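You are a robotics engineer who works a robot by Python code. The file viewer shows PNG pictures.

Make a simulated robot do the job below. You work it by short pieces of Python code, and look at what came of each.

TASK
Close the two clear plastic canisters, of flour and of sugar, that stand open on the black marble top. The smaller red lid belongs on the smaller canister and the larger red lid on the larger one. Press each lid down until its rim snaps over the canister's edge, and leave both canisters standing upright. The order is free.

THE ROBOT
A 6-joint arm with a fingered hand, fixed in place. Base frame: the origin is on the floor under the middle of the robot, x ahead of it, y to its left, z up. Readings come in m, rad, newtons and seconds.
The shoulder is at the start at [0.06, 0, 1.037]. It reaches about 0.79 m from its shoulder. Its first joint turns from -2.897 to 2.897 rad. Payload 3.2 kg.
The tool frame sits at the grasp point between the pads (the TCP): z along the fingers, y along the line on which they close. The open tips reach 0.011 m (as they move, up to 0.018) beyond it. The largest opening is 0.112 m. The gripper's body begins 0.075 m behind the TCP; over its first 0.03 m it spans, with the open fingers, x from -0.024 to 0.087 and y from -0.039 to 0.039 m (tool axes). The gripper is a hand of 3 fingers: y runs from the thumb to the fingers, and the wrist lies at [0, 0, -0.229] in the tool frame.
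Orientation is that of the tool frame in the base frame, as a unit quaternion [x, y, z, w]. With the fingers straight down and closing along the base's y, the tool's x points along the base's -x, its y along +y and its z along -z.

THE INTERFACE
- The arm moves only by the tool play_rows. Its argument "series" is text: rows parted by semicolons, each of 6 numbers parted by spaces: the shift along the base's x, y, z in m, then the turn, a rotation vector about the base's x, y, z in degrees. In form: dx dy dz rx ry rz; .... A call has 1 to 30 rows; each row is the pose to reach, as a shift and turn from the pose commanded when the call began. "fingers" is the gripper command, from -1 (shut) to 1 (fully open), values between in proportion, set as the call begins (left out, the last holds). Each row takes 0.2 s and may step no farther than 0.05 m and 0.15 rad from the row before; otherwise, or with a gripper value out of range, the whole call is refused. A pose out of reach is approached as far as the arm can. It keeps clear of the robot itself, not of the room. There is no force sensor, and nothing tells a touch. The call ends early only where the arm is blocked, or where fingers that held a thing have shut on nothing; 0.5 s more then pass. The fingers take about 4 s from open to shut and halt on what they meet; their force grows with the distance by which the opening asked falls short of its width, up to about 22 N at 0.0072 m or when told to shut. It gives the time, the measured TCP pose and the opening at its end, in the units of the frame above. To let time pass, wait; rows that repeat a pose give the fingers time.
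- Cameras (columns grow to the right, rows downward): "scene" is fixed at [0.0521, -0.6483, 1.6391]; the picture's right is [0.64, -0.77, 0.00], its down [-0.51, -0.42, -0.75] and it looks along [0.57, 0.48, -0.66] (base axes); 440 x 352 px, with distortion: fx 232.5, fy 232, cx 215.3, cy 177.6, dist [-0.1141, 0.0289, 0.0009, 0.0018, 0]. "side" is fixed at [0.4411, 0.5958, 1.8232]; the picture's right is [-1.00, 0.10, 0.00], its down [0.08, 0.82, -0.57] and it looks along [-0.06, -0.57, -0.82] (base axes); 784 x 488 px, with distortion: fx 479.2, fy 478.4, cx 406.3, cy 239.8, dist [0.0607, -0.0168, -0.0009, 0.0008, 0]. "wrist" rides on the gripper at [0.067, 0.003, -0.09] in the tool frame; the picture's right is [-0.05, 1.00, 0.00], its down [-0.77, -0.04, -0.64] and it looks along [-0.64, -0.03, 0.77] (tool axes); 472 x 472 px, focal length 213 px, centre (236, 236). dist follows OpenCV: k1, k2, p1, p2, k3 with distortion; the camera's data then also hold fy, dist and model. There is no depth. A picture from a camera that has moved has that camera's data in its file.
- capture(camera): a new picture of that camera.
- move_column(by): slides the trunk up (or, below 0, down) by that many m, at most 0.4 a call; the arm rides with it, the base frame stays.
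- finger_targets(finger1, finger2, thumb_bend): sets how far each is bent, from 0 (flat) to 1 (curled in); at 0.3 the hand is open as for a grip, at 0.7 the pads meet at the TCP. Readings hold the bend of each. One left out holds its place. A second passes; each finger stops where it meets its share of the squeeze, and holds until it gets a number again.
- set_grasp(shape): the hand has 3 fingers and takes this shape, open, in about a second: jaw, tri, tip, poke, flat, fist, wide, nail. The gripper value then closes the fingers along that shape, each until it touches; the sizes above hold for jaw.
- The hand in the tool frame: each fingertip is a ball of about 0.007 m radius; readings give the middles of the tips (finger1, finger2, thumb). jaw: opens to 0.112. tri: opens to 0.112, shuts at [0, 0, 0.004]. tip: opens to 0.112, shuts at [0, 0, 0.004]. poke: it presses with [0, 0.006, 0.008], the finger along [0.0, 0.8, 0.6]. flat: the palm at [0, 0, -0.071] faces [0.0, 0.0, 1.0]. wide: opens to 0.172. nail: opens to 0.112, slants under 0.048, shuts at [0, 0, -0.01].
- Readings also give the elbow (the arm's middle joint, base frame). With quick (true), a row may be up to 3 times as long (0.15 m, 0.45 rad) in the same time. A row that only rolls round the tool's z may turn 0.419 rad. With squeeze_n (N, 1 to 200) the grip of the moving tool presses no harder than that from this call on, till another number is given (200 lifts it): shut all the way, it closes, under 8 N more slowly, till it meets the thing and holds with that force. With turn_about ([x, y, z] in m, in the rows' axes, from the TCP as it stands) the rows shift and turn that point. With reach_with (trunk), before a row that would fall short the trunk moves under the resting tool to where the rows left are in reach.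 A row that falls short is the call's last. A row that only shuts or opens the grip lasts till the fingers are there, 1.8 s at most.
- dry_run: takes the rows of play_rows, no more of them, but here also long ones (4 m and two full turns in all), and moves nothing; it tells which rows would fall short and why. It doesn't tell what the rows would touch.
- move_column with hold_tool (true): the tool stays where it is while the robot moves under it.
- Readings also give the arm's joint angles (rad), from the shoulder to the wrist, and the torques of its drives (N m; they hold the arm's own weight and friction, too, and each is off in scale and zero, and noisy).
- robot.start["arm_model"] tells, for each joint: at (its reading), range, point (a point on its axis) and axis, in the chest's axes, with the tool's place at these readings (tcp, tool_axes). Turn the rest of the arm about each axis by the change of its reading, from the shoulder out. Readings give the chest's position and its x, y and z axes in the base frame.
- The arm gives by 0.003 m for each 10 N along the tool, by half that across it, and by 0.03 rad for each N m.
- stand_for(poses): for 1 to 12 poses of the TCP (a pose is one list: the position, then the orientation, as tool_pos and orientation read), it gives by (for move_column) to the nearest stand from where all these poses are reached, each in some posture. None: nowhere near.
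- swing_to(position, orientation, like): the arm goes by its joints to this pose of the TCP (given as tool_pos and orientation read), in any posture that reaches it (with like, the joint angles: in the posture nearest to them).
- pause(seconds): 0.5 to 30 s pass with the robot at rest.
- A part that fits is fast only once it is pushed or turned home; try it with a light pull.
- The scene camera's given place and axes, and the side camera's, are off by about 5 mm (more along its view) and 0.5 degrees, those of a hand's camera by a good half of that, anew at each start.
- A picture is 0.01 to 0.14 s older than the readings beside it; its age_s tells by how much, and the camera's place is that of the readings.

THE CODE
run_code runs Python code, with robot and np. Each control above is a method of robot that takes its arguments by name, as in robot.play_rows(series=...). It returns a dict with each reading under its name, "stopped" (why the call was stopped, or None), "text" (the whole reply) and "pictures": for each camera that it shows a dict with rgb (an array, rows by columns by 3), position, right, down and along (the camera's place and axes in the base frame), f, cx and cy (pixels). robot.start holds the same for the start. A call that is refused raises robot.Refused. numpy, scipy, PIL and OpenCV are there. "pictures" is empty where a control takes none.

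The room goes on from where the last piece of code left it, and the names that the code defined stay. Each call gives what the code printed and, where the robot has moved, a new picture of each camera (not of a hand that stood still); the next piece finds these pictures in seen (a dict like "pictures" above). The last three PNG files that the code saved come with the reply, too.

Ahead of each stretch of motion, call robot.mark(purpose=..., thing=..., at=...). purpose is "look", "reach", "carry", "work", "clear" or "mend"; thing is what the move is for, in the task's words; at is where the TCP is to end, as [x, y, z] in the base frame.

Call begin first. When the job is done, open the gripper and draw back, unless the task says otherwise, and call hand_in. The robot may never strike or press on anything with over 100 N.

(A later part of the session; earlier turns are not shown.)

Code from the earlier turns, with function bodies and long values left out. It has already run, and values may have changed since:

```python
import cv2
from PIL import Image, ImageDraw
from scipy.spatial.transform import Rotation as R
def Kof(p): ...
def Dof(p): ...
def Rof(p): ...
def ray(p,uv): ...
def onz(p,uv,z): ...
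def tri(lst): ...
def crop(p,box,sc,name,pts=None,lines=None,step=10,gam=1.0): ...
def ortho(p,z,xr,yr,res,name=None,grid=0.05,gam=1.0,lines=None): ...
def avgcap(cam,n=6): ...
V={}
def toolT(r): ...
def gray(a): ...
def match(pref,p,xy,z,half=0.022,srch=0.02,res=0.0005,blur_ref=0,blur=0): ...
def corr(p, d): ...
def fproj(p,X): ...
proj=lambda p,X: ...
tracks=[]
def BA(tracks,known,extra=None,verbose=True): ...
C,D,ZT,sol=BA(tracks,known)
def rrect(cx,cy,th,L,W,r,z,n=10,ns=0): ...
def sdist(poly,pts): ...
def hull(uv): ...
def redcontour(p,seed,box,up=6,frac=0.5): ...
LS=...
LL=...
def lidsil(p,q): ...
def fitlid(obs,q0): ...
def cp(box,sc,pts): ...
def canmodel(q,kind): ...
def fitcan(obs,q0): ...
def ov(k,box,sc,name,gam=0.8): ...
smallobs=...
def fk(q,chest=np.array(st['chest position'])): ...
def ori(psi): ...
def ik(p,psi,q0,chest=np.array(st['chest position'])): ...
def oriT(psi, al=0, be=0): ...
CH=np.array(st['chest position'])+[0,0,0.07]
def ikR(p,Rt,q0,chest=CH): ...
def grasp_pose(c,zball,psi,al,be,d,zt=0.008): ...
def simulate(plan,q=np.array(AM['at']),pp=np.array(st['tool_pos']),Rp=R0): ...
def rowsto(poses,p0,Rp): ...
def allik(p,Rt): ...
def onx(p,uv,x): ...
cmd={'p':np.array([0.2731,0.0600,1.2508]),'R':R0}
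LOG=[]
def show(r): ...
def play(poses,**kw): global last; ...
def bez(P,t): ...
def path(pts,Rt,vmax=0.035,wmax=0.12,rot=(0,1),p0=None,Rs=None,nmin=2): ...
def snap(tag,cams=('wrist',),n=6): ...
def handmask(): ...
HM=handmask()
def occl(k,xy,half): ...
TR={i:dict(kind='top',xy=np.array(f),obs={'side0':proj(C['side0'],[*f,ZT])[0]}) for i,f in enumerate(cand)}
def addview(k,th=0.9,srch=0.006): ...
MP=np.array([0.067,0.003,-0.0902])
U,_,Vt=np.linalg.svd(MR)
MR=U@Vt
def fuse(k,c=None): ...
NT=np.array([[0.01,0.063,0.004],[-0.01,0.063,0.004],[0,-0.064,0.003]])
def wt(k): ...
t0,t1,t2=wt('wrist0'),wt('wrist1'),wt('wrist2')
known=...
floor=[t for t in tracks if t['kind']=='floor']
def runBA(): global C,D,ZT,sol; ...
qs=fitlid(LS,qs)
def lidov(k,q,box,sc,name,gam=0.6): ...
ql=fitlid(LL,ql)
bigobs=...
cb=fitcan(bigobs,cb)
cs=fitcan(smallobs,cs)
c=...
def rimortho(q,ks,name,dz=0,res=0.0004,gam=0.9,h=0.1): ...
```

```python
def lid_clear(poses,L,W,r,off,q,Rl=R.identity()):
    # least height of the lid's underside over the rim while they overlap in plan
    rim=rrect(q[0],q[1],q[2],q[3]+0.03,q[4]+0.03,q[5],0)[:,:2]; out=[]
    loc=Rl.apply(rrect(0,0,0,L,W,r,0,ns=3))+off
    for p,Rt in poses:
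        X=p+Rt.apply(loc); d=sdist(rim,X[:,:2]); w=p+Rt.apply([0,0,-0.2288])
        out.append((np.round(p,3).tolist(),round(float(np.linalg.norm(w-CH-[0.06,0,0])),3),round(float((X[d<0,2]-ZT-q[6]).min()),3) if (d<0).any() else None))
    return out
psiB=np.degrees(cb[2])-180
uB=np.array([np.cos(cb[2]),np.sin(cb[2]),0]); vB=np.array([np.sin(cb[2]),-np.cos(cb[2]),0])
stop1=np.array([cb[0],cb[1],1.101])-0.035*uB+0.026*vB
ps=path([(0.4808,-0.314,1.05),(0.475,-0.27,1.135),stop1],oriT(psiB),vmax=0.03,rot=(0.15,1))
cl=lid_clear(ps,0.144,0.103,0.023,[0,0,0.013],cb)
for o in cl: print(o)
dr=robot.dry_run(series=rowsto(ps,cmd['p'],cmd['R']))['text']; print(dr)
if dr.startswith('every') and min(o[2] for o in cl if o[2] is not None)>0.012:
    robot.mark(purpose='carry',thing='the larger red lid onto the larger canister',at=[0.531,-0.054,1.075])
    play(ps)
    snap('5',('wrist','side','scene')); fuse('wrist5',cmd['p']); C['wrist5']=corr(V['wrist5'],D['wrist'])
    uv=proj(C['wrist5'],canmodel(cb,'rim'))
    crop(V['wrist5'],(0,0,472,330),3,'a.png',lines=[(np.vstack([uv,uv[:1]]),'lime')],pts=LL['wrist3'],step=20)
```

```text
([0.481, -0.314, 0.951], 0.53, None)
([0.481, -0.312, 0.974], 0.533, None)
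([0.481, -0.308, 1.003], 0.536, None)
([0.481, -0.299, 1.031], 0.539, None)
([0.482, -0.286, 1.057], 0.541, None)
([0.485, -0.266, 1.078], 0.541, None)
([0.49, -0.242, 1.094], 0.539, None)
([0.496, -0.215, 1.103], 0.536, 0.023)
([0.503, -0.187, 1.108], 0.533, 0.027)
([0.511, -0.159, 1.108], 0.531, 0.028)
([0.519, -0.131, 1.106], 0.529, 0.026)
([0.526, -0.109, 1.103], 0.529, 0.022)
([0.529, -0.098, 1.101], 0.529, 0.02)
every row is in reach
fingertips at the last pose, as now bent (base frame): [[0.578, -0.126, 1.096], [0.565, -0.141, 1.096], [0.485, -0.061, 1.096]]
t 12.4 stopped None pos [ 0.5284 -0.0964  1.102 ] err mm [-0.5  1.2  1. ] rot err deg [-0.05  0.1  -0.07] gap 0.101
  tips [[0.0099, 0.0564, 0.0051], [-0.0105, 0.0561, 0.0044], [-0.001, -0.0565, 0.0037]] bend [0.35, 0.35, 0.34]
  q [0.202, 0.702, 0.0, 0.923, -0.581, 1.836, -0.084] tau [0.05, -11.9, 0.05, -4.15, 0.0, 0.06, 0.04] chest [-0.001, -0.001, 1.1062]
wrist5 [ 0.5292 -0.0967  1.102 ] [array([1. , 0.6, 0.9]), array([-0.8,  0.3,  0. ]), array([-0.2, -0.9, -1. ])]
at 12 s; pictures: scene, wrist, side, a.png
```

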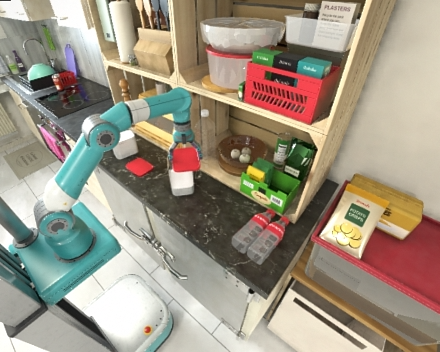

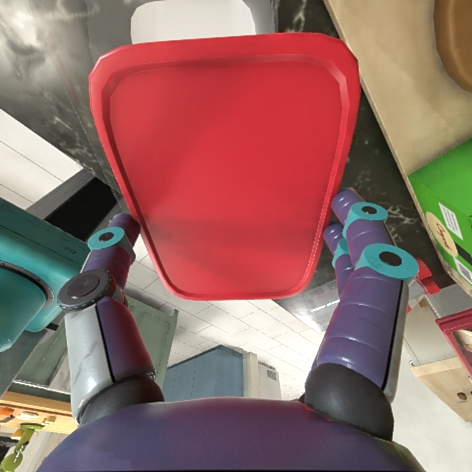

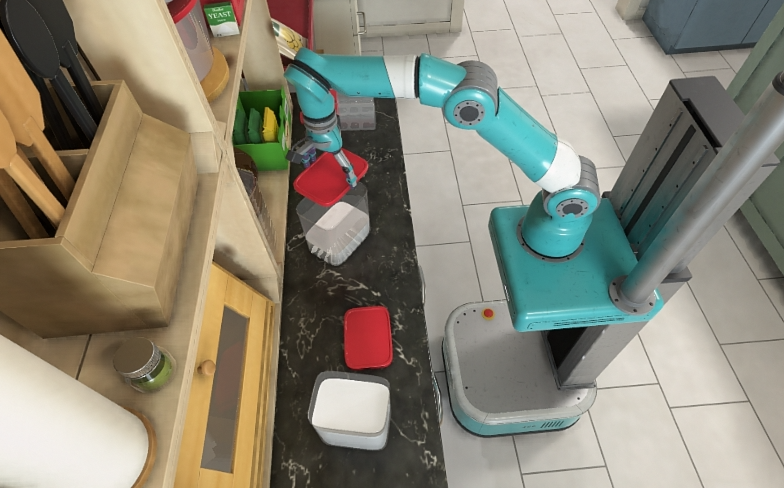

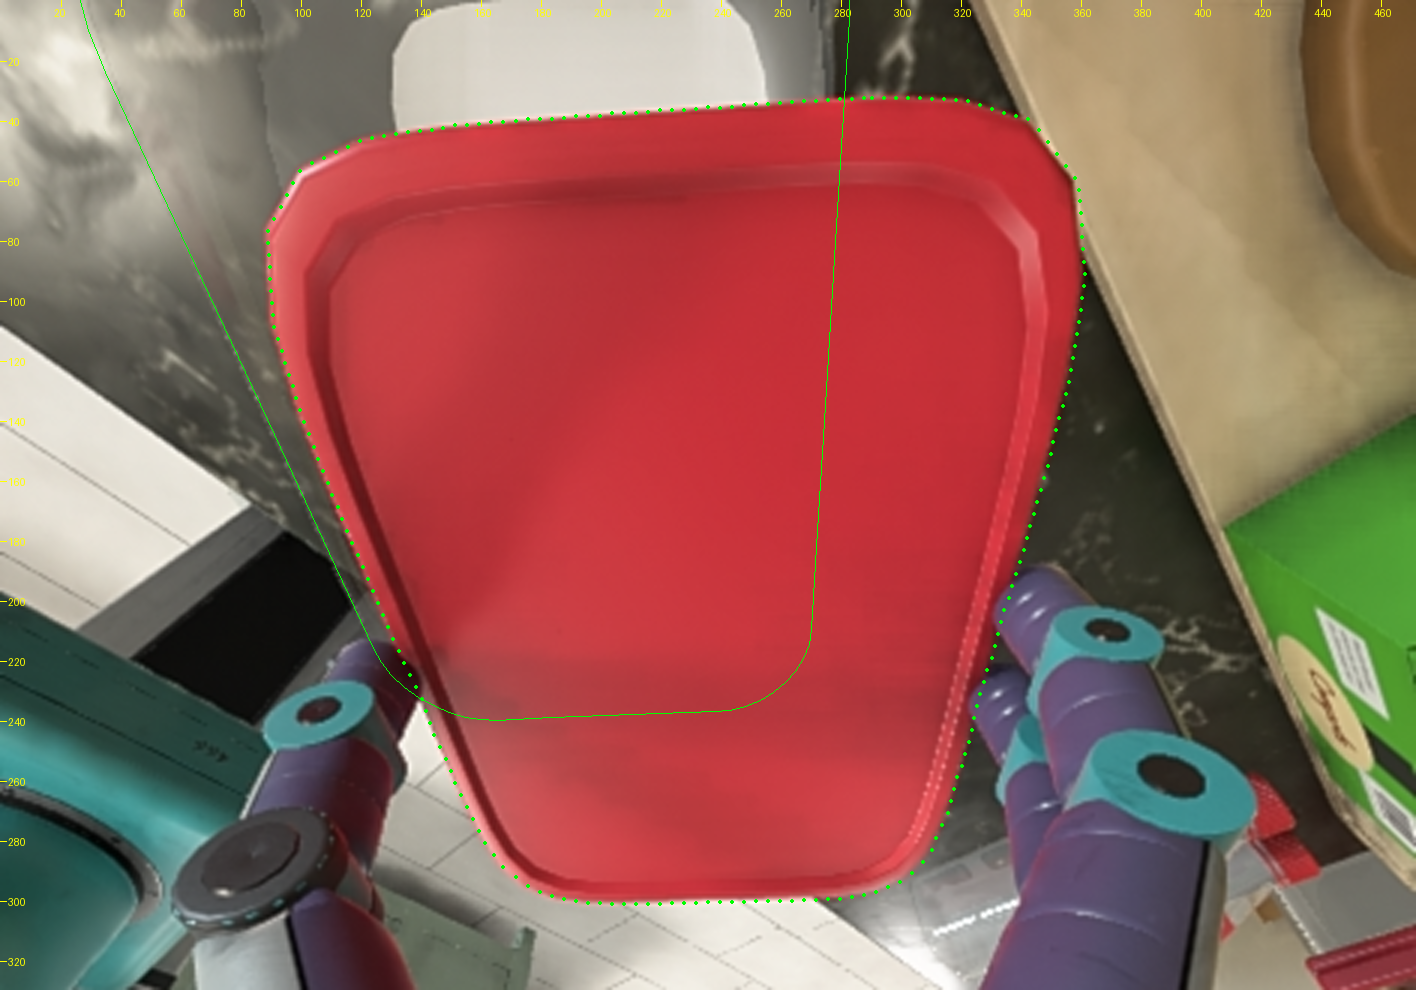

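```python
addview('wrist5',th=0.8)
def ortho_loc(k,c,th,z,ar,br,res,gam=1,lines=None,lo=0,hi=255):
    u=np.array([np.cos(th),np.sin(th),0]); v=np.array([np.sin(th),-np.cos(th),0]); o=np.array([c[0],c[1],z])
    A,B=np.meshgrid(np.arange(ar[1],ar[0],-res),np.arange(br[0],br[1],res),indexing='ij')
    uv=proj(C[k],o+A.reshape(-1,1)*u+B.reshape(-1,1)*v).reshape(A.shape+(2,)).astype(np.float32)
    a=cv2.remap(V[k]['rgbf'].astype(np.float32),uv[...,0],uv[...,1],cv2.INTER_CUBIC)
    a=(255*np.clip((a-lo)/(hi-lo),0,1)**gam).astype(np.uint8); im=Image.fromarray(a); d=ImageDraw.Draw(im)
    for x in np.arange(np.ceil(ar[0]*100),ar[1]*100): r=(ar[1]-x/100)/res; d.line([(0,r),(8,r)],fill='yellow'); d.text((10,r-5),'%d'%(x*10),fill='yellow')
    for y in np.arange(np.ceil(br[0]*100),br[1]*100): cc=(y/100-br[0])/res; d.line([(cc,0),(cc,8)],fill='yellow'); d.text((cc-8,10),'%d'%(y*10),fill='yellow')
    for L,col in lines or []:
        L=np.vstack([L,L[:1]]); P=[(((X-o)@v-br[0])/res,(ar[1]-(X-o)@u)/res) for X in L]
        for i in range(0,len(P)-1,2): d.line(P[i:i+2],fill=col)
    return im
ortho_loc('wrist5',cb,cb[2],ZT+cb[6],(-0.08,0.08),(-0.08,0.08),0.00016,lines=[(rrect(*cb[:6],0,ns=12),'lime')],hi=200).save('a.png')
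# lid in the tool frame
p4,R4=V['wrist4']['fused']
lidtop=R4.inv().apply(rrect(*ql[:6],ZT+ql[6])-p4); lidbot=R4.inv().apply(rrect(*ql[:6],ZT)-p4)
print('lid centre in tool',R4.inv().apply([ql[0],ql[1],ZT]-p4))
def heldov(k,kw,box,sc,name,q=cb,gam=0.8):
    p,Rf=V[kw]['fused']; L=[]
    for X,col in ((p+Rf.apply(lidtop),'yellow'),(p+Rf.apply(lidbot),'cyan'),(canmodel(q,'rim'),'lime')):
        uv=proj(C[k],X); L.append((np.vstack([uv,uv[:1]]),col))
    crop(V[k],box,sc,name,lines=L,gam=gam)
heldov('side5','wrist5',(285,140,380,240),11,'b.png'); heldov('scene5','wrist5',(158,135,212,200),15,'c.png')
```

```text
wrist5 0  
lid centre in tool [-6.41132818e-05  1.57665897e-04  1.28138057e-02]
at 12 s; pictures: a.png, b.png, c.png
```

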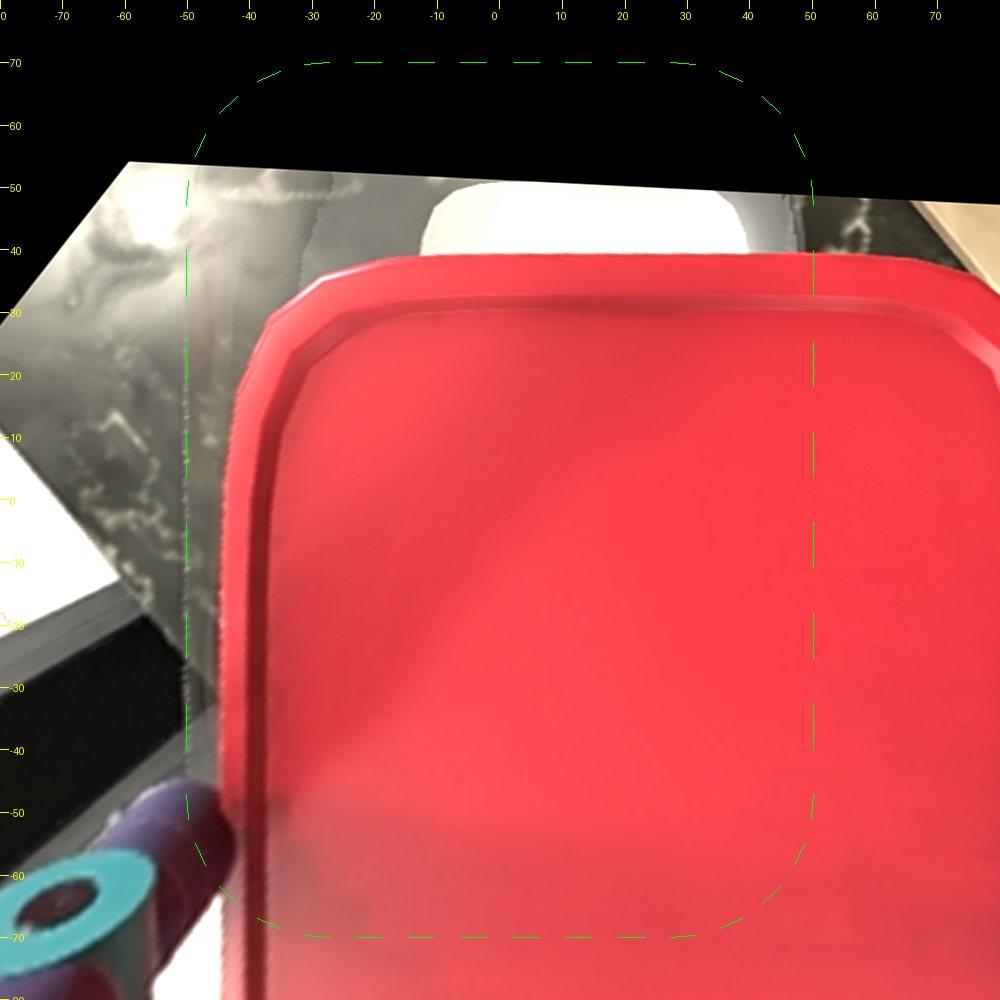

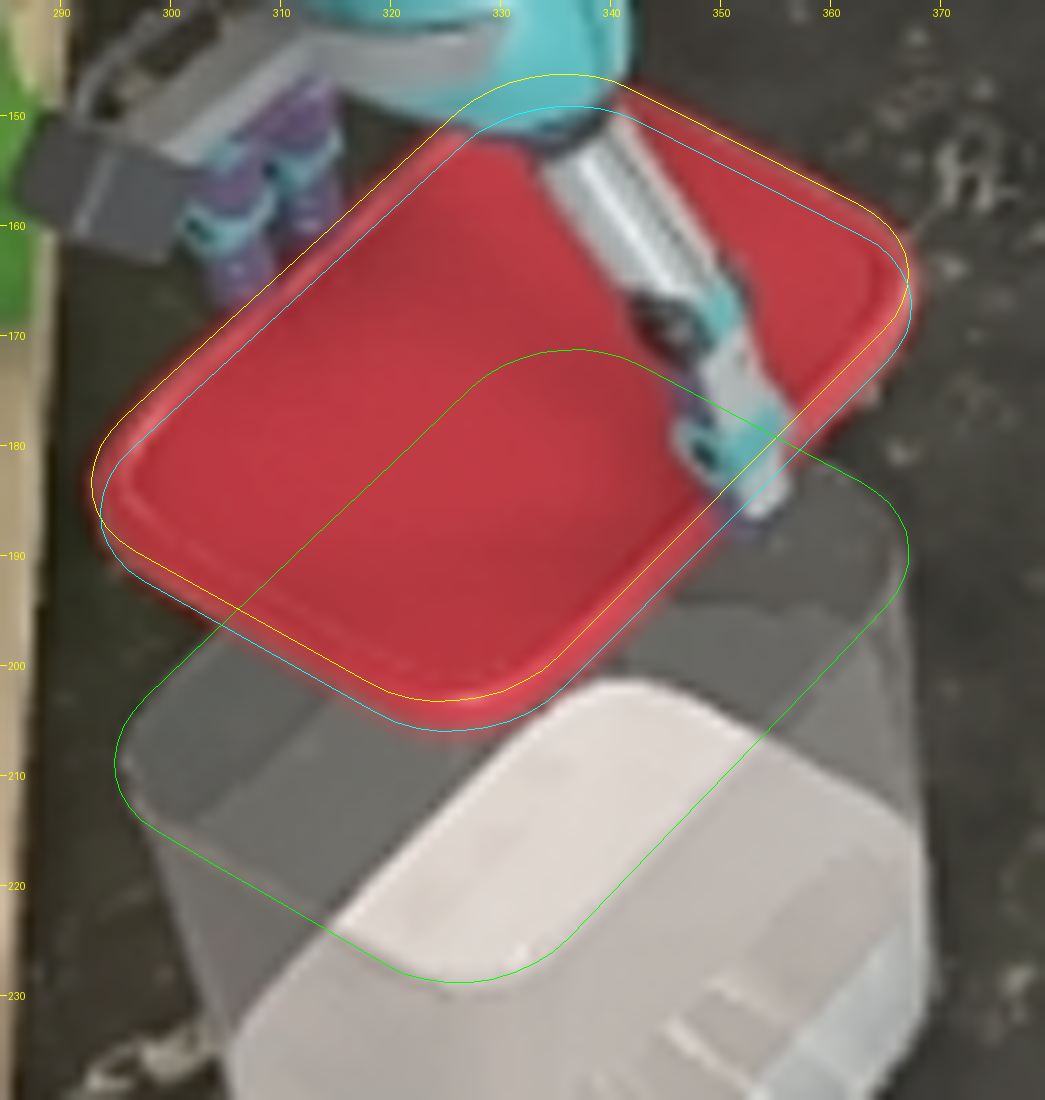

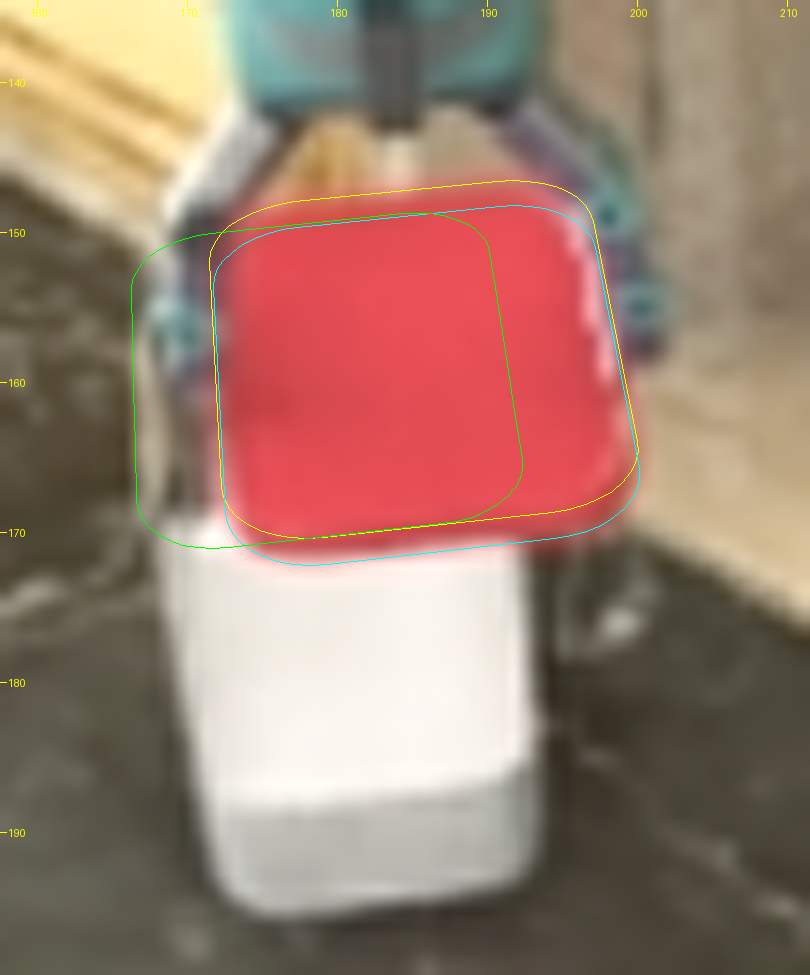

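```python
cB=np.array([cb[0],cb[1],0])-0.0005*vB
stop2=cB+[0,0,1.087]-0.006*uB
play(path([stop2+[0,0,0.008],stop2],oriT(psiB),vmax=0.016))
snap('6',('wrist','side','scene')); fuse('wrist6',cmd['p']); C['wrist6']=corr(V['wrist6'],D['wrist'])
ortho_loc('wrist6',cb,cb[2],ZT+cb[6],(0.02,0.09),(-0.075,0.075),0.00011,lines=[(rrect(*cb[:6],0,ns=12),'lime')],hi=200).save('a.png')
heldov('side6','wrist6',(285,140,380,240),11,'b.png'); heldov('scene6','wrist6',(158,135,212,200),15,'c.png')
```

```text
t 13.7 stopped None pos [ 0.5265 -0.0591  1.0875] err mm [-0.7 -0.7  0.5] rot err deg [-0.05  0.1  -0.07] gap 0.101
  tips [[0.0099, 0.0564, 0.0051], [-0.0105, 0.0561, 0.0044], [-0.001, -0.0565, 0.0037]] bend [0.35, 0.35, 0.34]
  q [0.124, 0.654, 0.0, 1.063, -0.524, 1.712, 0.052] tau [-0.42, -11.38, 0.05, -4.12, 0.08, -0.01, 0.08] chest [-0.0009, -0.0009, 1.1062]
wrist6 [ 0.5272 -0.0588  1.0877] [array([ 0.7, -0.2,  0.8]), array([-0.7, -0.3, -0.2]), array([-0. ,  0.4, -0.7])]
at 14 s; pictures: scene, wrist, side, a.png, b.png, c.png
```

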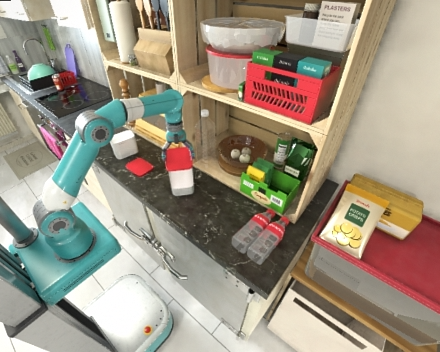

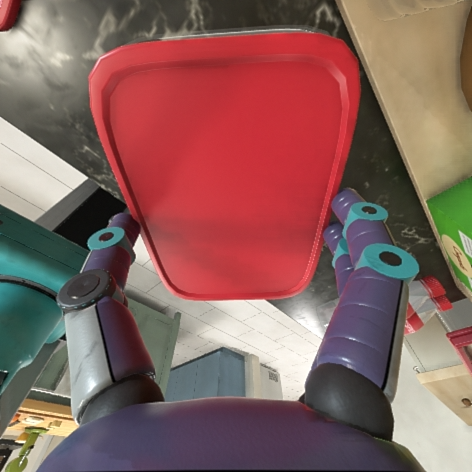

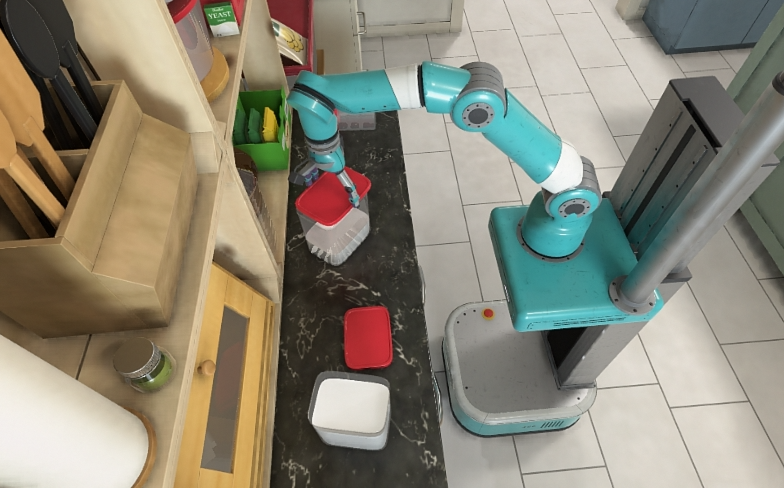

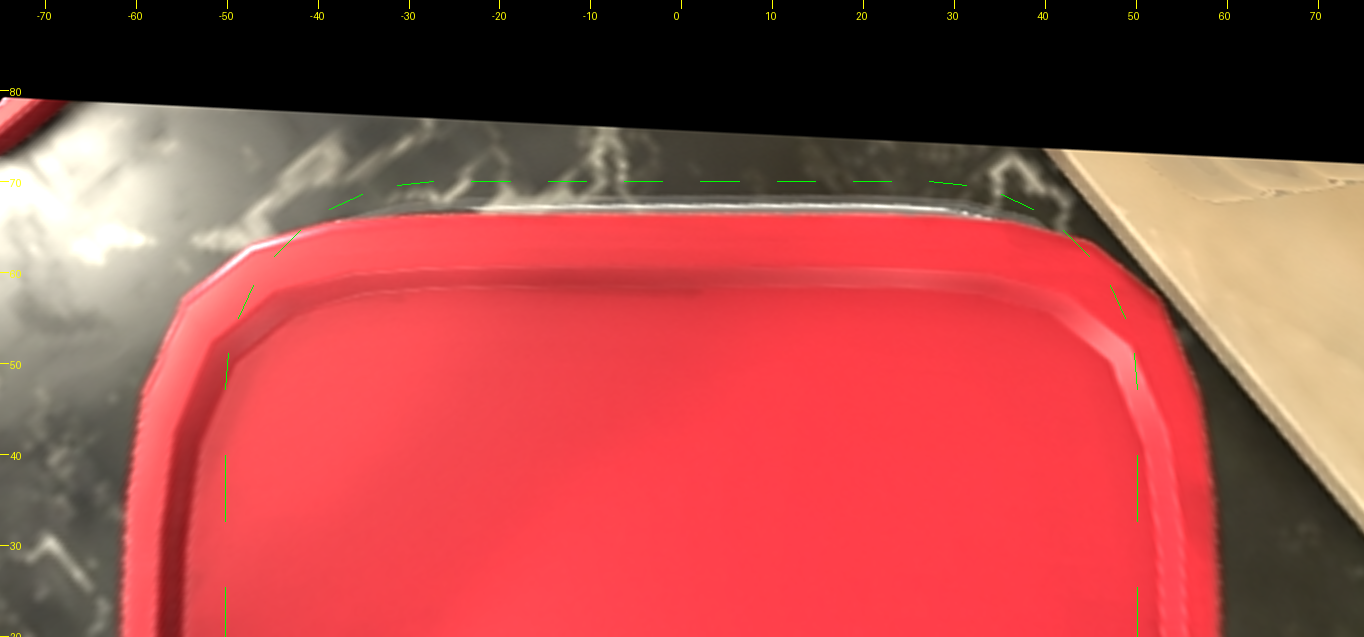

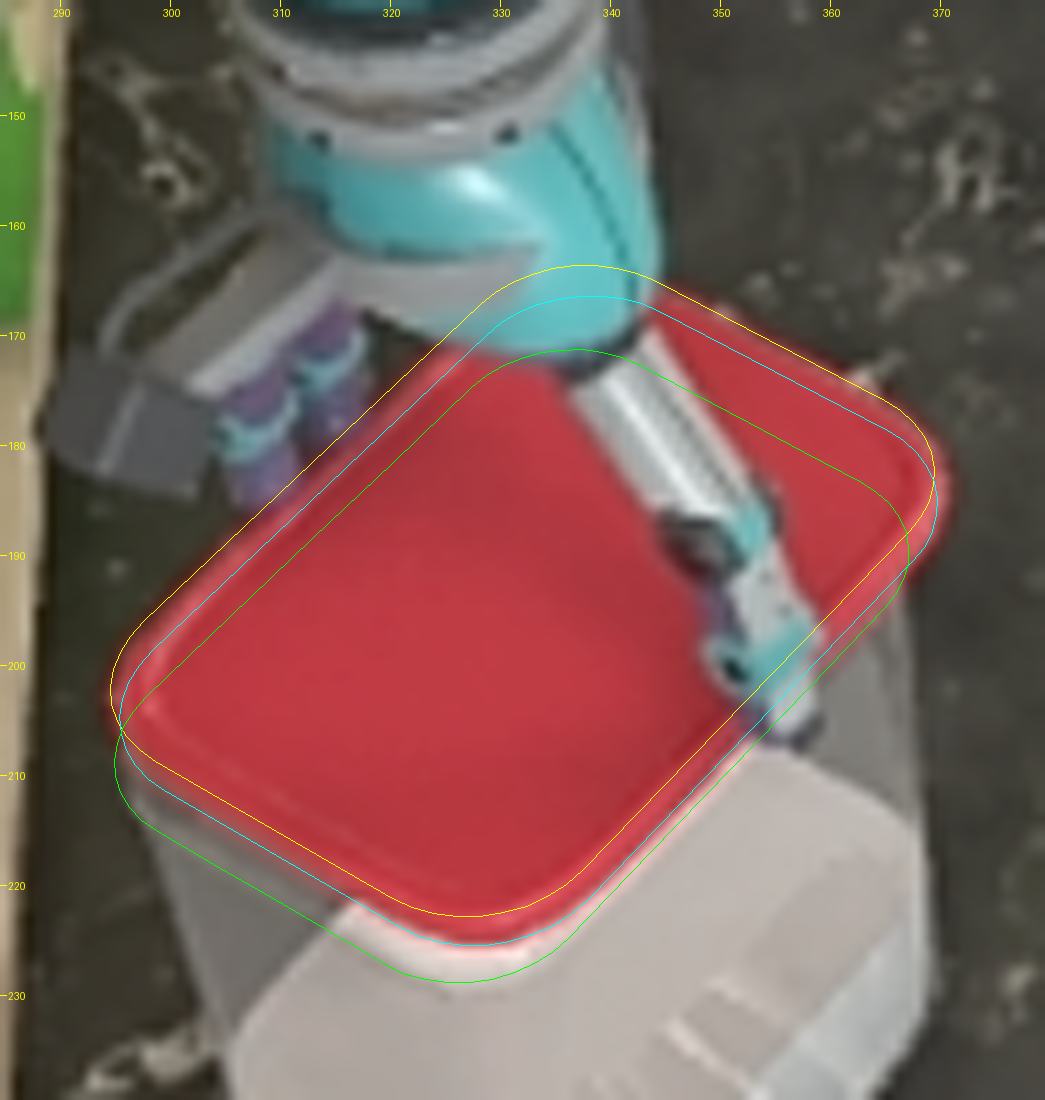

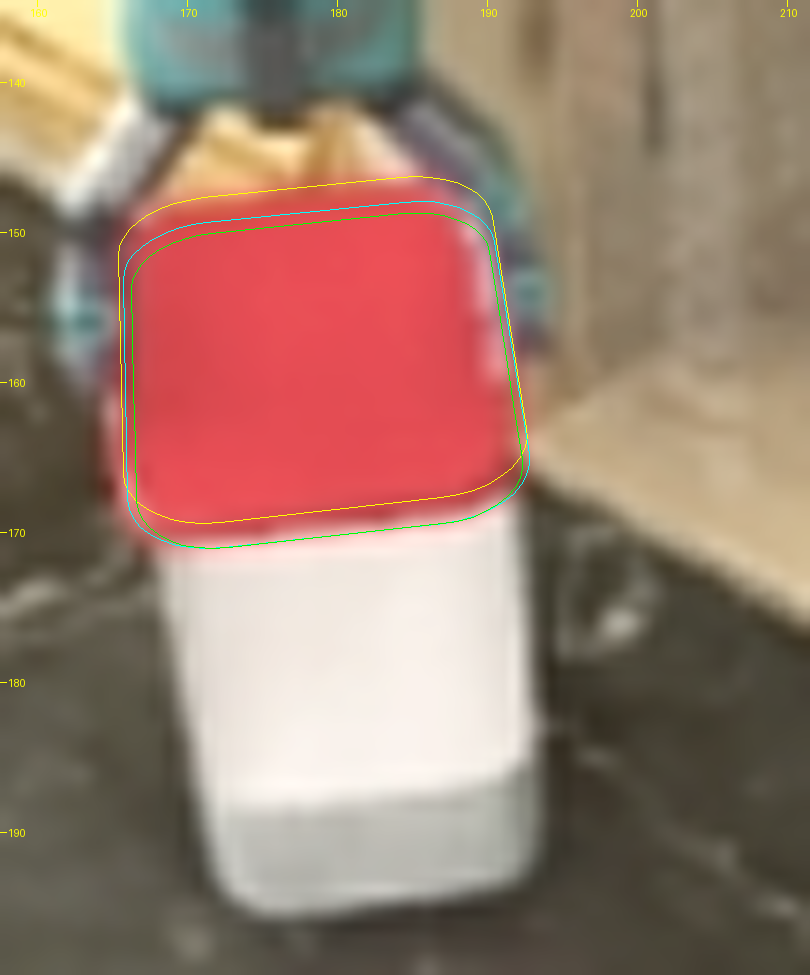

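```python
def rrect(cx,cy,th,L,W,r,z,n=10,ns=0):
    rx=r*np.sqrt(L/W); ry=r/np.sqrt(L/W); pts=[]
    for k,(sx,sy) in enumerate([(1,1),(-1,1),(-1,-1),(1,-1)]):
        a=np.linspace(0,np.pi/2,n)+k*np.pi/2
        pts.append(np.c_[sx*(L/2-rx)+rx*np.cos(a),sy*(W/2-ry)+ry*np.sin(a)])
    if ns:
        o=[]
        for k in range(4):
            o.append(pts[k]); o.append(np.linspace(pts[k][-1],pts[(k+1)%4][0],ns+2)[1:-1])
        pts=o
    p=np.vstack(pts); c,s=np.cos(th),np.sin(th)
    return np.c_[cx+c*p[:,0]-s*p[:,1],cy+s*p[:,0]+c*p[:,1],np.full(len(p),z)]
ql=fitlid(LL,ql); qs=fitlid(LS,qs)
def loc2uv(k,q,ab):
    u=np.array([np.cos(q[2]),np.sin(q[2]),0]); v=np.array([np.sin(q[2]),-np.cos(q[2]),0]); ab=np.array(ab)/1000
    return proj(C[k],np.array([q[0],q[1],ZT+q[6]])+ab[:,:1]*u+ab[:,1:]*v)
cb_old=cb.copy()
close=[('wrist5','rim',loc2uv('wrist5',cb,[(45,48.7),(41,48.8),(15,-50.6),(0,-50.6),(-15,-50.6),(-30,-50.6),(-40,-50.4)])),
('wrist6','rim',loc2uv('wrist6',cb,[(67.5,-20),(67.7,-5),(67.7,10),(67.6,25),(66.3,36),(66.2,-37)]))]
cb=fitcan(bigobs+close,cb_old)
for k,kind,c in bigobs+close: print(k,kind,np.round(sdist(proj(C[k],canmodel(cb,kind)),c),1))
print('shift u,v',(cb[:2]-cb_old[:2])@uB[:2],(cb[:2]-cb_old[:2])@vB[:2])
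ims=[ortho_loc(k,cb,cb[2],ZT+cb[6],(-0.085,0.085),(-0.065,0.065),0.00025,lines=[(rrect(*cb[:6],0,ns=12),'lime')],hi=230,gam=0.8) for k in ('side0','wrist1','wrist5')]
Image.fromarray(np.hstack([np.array(i) for i in ims])).save('a.png')
ortho_loc('wrist3',ql,ql[2],ZT+ql[6],(-0.085,0.085),(-0.075,0.075),0.00018,lines=[(rrect(*ql[:6],0,ns=12),'lime')],hi=230,gam=0.8).save('b.png')
```

```text
[ 0.4806 -0.3143  1.5712  0.1441  0.1035  0.0243  0.0083] 90.02585143215435 rms 0.6082155852419692 {'side0': np.float64(-0.12), 'scene0': np.float64(-0.16), 'wrist0': np.float64(-0.13), 'wrist2': np.float64(0.28), 'wrist1': np.float64(0.21), 'wrist3': np.float64(-0.34)}
[0.4801 0.1959 1.5748 0.1266 0.0916 0.0217 0.0106] 90.2305079694694 rms 0.3481230357923683 {'side0': np.float64(0.1), 'scene0': np.float64(-0.27), 'wrist0': np.float64(-0.09), 'wrist1': np.float64(-0.06)}
[ 0.5303 -0.0545  0.8795  0.1373  0.0996  0.0224  0.1415  0.9419] 50.392717050068875 rms 0.5730257578858176
side0 rim [ 0.5  0.5  0.   0.5  0.8  0.6  0.6  0.4  0.5  0.7  0.6  0.7  1.2  1.3
  0.4  0.1  0.1 -0.4 -0.3  0.5  0.2]
side0 base [-0.1 -0.1 -0.2 -0.3  0.1  1.1  1.2  1.7  1.8]
scene0 base [-0.3  0.   0.2  0.1  0.3]
wrist0 base [-0.5  0.  -0.2 -0.2 -0.2  0.4]
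wrist0 rim [-1.6 -0.5  0.8  0.   0.1]
wrist1 rim [ 0.1  0.3  0.4  0.5  0.4  0.1 -0.2 -0.2 -0.3 -0.5 -0.3  0.3  0.8  0.4
  1.5]
wrist1 base [-0.6 -0.3 -0.1 -0.3  0.3 -0.3 -0.2]
wrist5 rim [-0.2 -0.5 -0.1  0.   0.2  0.2  0. ]
wrist6 rim [-0.1  0.4  0.1 -0.5 -0.1 -0.5]
shift u,v -0.0010491075525672993 -0.00061902605536027
at 14 s; pictures: a.png, b.png
```

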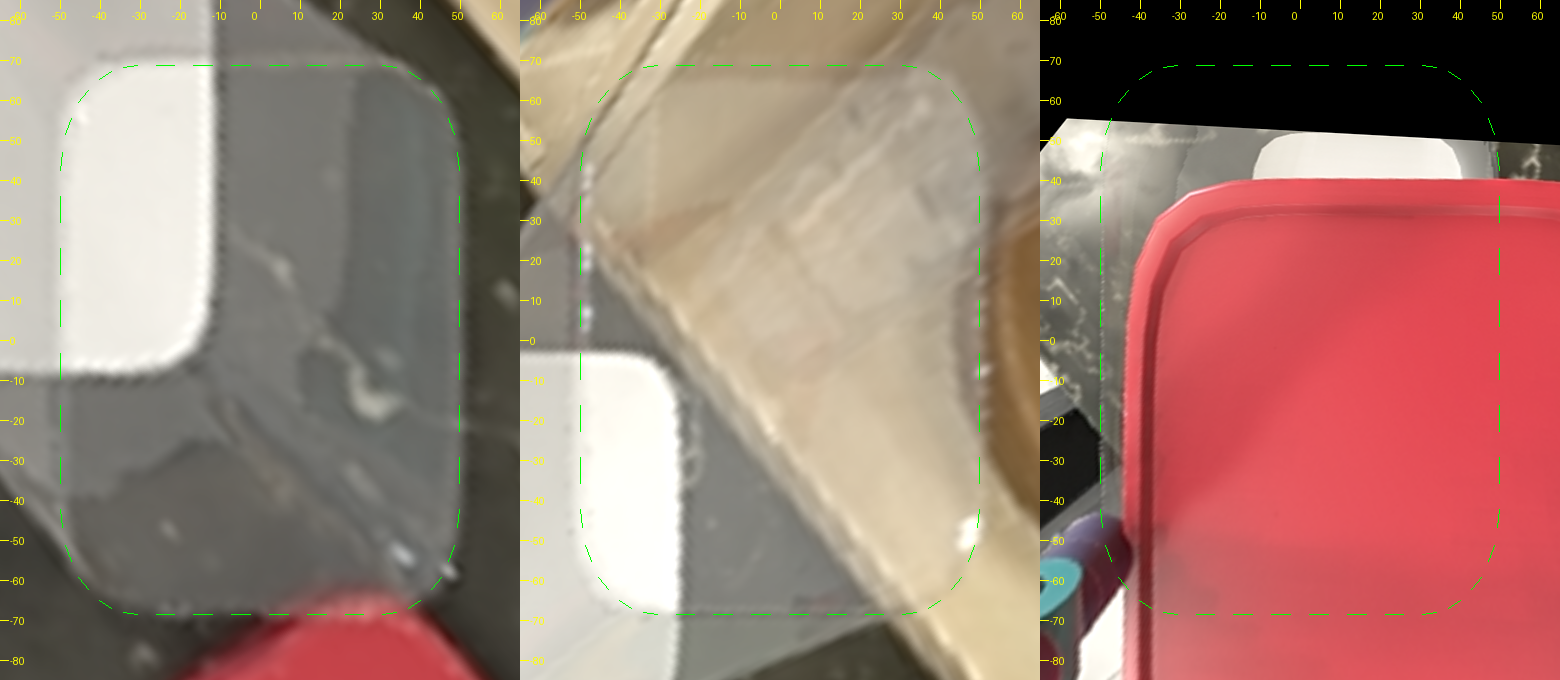

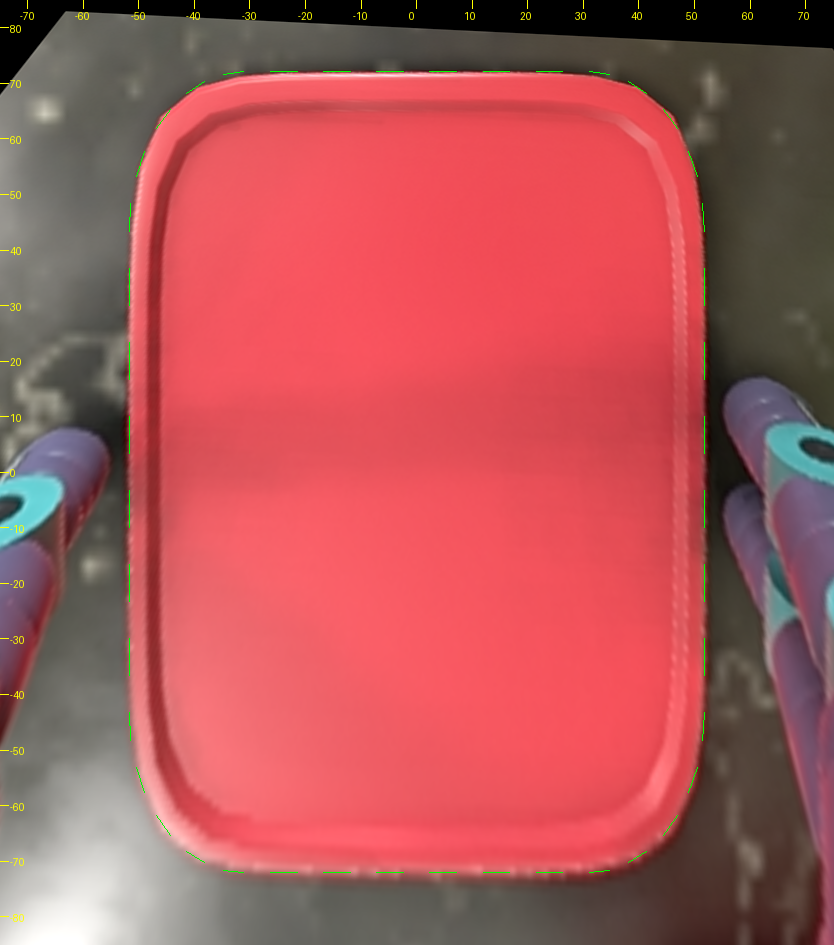

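```python
cB=np.array([cb_old[0],cb_old[1],0])-0.0005*vB-0.0014*uB
RB=oriT(psiB+0.15)
play([(cB+[0,0,1.0855],RB),(cB+[0,0,1.083],RB),(cB+[0,0,1.080],RB),(cB+[0,0,1.077],RB),(cB+[0,0,1.0745],RB)])
def look(tag,q=None,box=(285,150,380,270),sbox=(158,135,212,200),pts=None):
    snap(tag,('wrist','side','scene')); fuse('wrist'+tag); C['wrist'+tag]=corr(V['wrist'+tag],D['wrist'])
    crop(V['wrist'+tag],(40,0,440,330),3,'a.png',pts=pts,step=20)
    crop(V['side'+tag],box,9,'b.png',gam=0.8)
look('7',pts=LL['wrist3'])
```

```text
t 14.8 stopped None pos [ 0.5299 -0.0552  1.0763] err mm [-0.2 -0.4  1.8] rot err deg [-0.05  0.1  -0.22] gap 0.101
  tips [[0.0099, 0.0564, 0.0051], [-0.0105, 0.0561, 0.0044], [-0.001, -0.0565, 0.0037]] bend [0.35, 0.35, 0.34]
  q [0.117, 0.668, 0.0, 1.079, -0.506, 1.67, 0.077] tau [0.31, -10.52, 0.15, -3.27, -0.24, 0.2, 0.09] chest [-0.0007, -0.0008, 1.1062]
wrist7 [ 0.5308 -0.0546  1.0767] [array([0.9, 0.6, 0.4]), array([-0.9, -0.6, -0.4])]
at 15 s; pictures: scene, wrist, side, a.png, b.png
```

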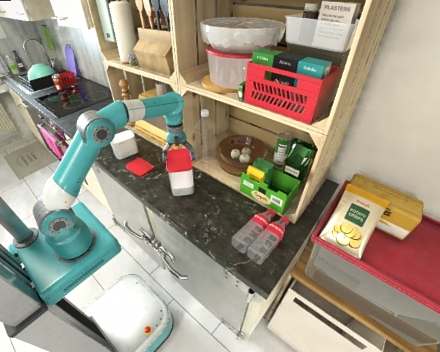

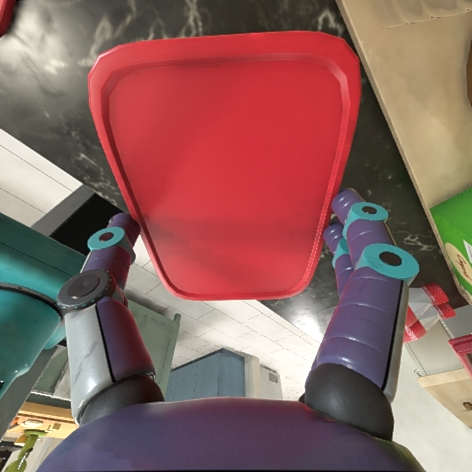

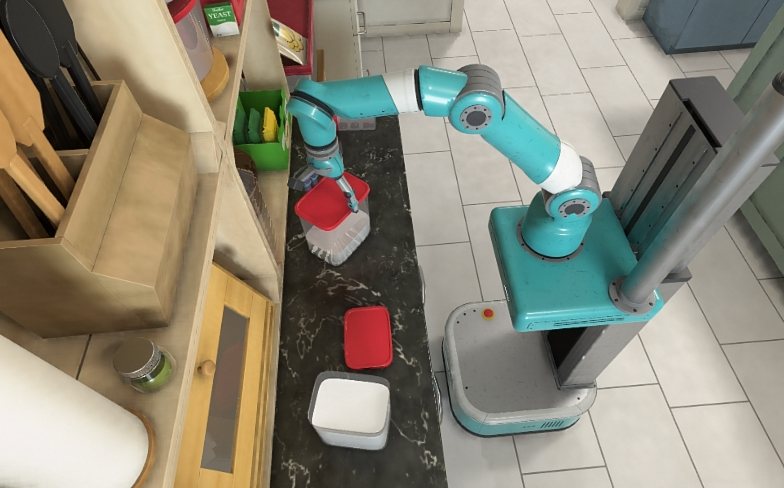

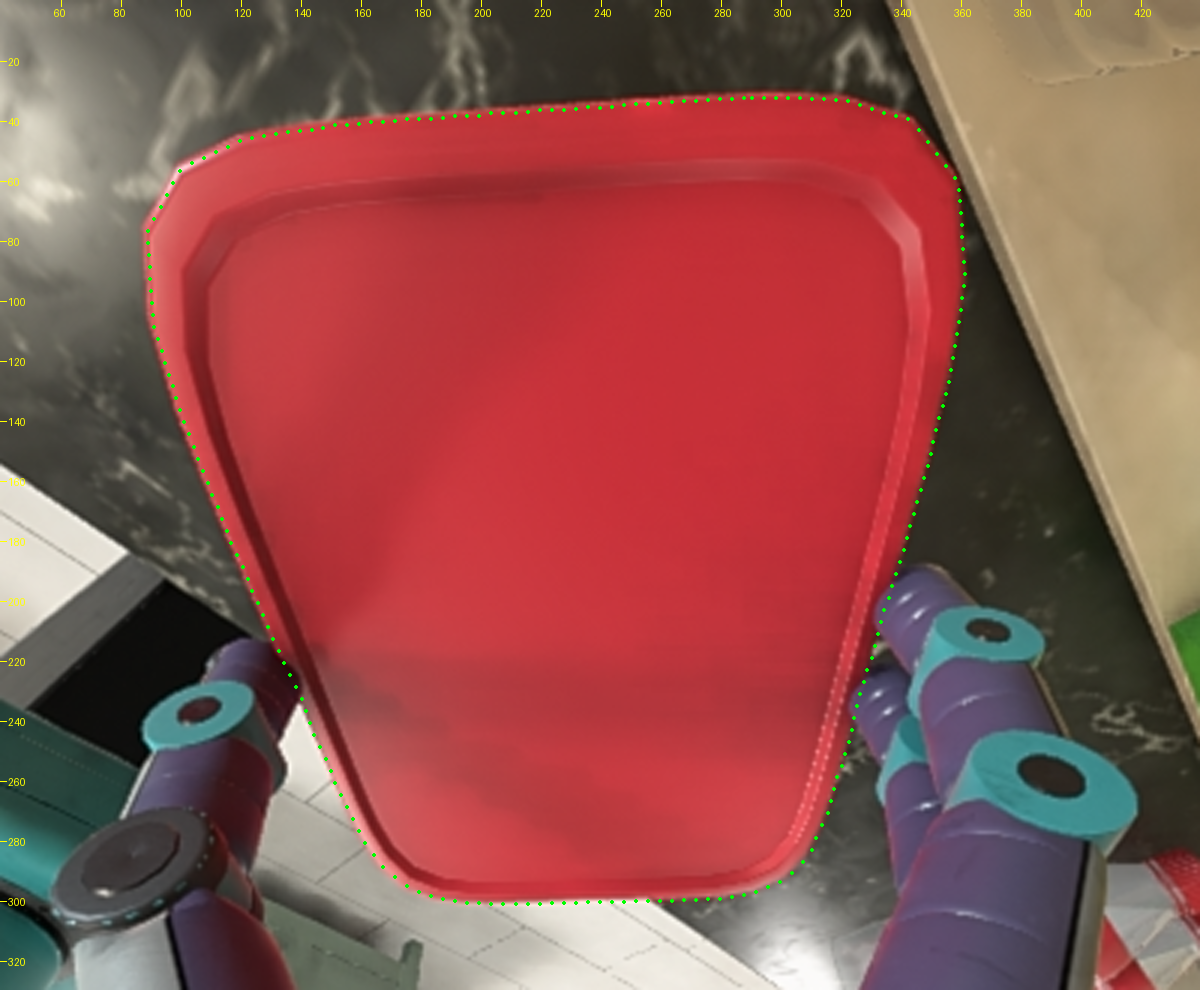

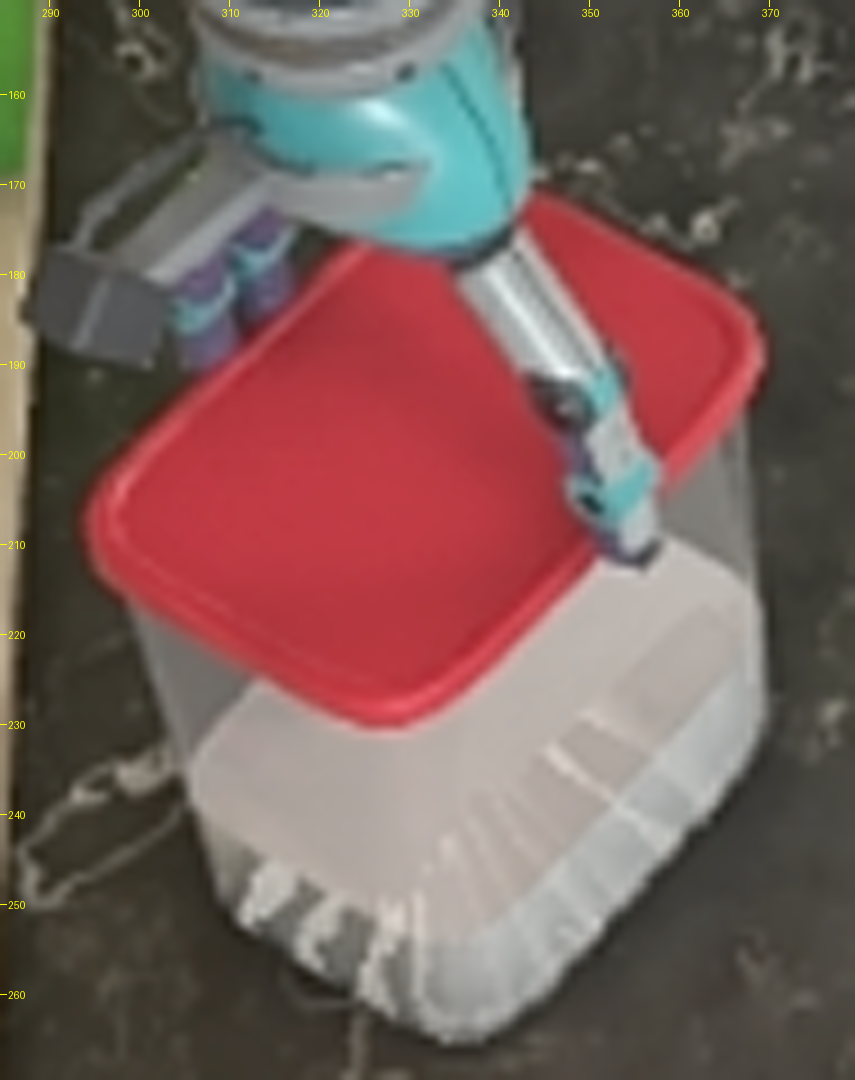

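```python
robot.mark(purpose='work',thing='press the larger red lid home',at=[0.530,-0.055,1.073])
play([(cB+[0,0,z],RB) for z in (1.073,1.0712,1.0695)])
look('8',pts=LL['wrist3'])
def shift(k0,k1,box):
    x0,y0,x1,y1=box
    f=lambda k:cv2.GaussianBlur(V[k]['rgbf'].astype(np.float32)[...,1],(0,0),0.7)
    A=f(k0)[y0:y1,x0:x1]; W=np.array([[1,0,x0],[0,1,y0]],np.float32)
    cc,W=cv2.findTransformECC(A,f(k1),W,cv2.MOTION_TRANSLATION,(3,200,1e-7),None,1)
    return np.round(W[:,2]-[x0,y0],2),round(cc,3)
print('px per mm up',proj(C['side0'],[0.54,0.02,1.066])-proj(C['side0'],[0.54,0.02,1.065]))
print('lid corner',shift('side7','side8',(315,220,340,234)),'hand',shift('side7','side8',(305,148,340,175)),'can base',shift('side0','side8',(325,250,365,270)))
```

```text
t 15.6 stopped None pos [ 0.5286 -0.0547  1.075 ] err mm [-1.5  0.1  5.5] rot err deg [-0.1  -0.05 -0.22] gap 0.1003
  tips [[0.0099, 0.0565, 0.0052], [-0.0102, 0.0573, 0.0062], [-0.001, -0.0565, 0.0037]] bend [0.34, 0.34, 0.34]
  q [0.115, 0.67, 0.0, 1.086, -0.501, 1.658, 0.082] tau [-0.08, -6.69, 0.11, -0.25, -0.08, 0.22, 0.09] chest [-0.0008, 0.0007, 1.1063]
wrist8 [ 0.5302 -0.0548  1.0757] [array([ 1.6, -0.1,  0.7]), array([-1.6,  0.1, -0.7])]
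px per mm up [[-0.07025992 -0.30241938]]
lid corner (array([-0.04,  0.08]), 1.0) hand (array([0.56, 0.69]), 0.993) can base (array([ 0.19, -0.01]), 0.998)
at 16 s; pictures: scene, wrist, side, a.png, b.png
```

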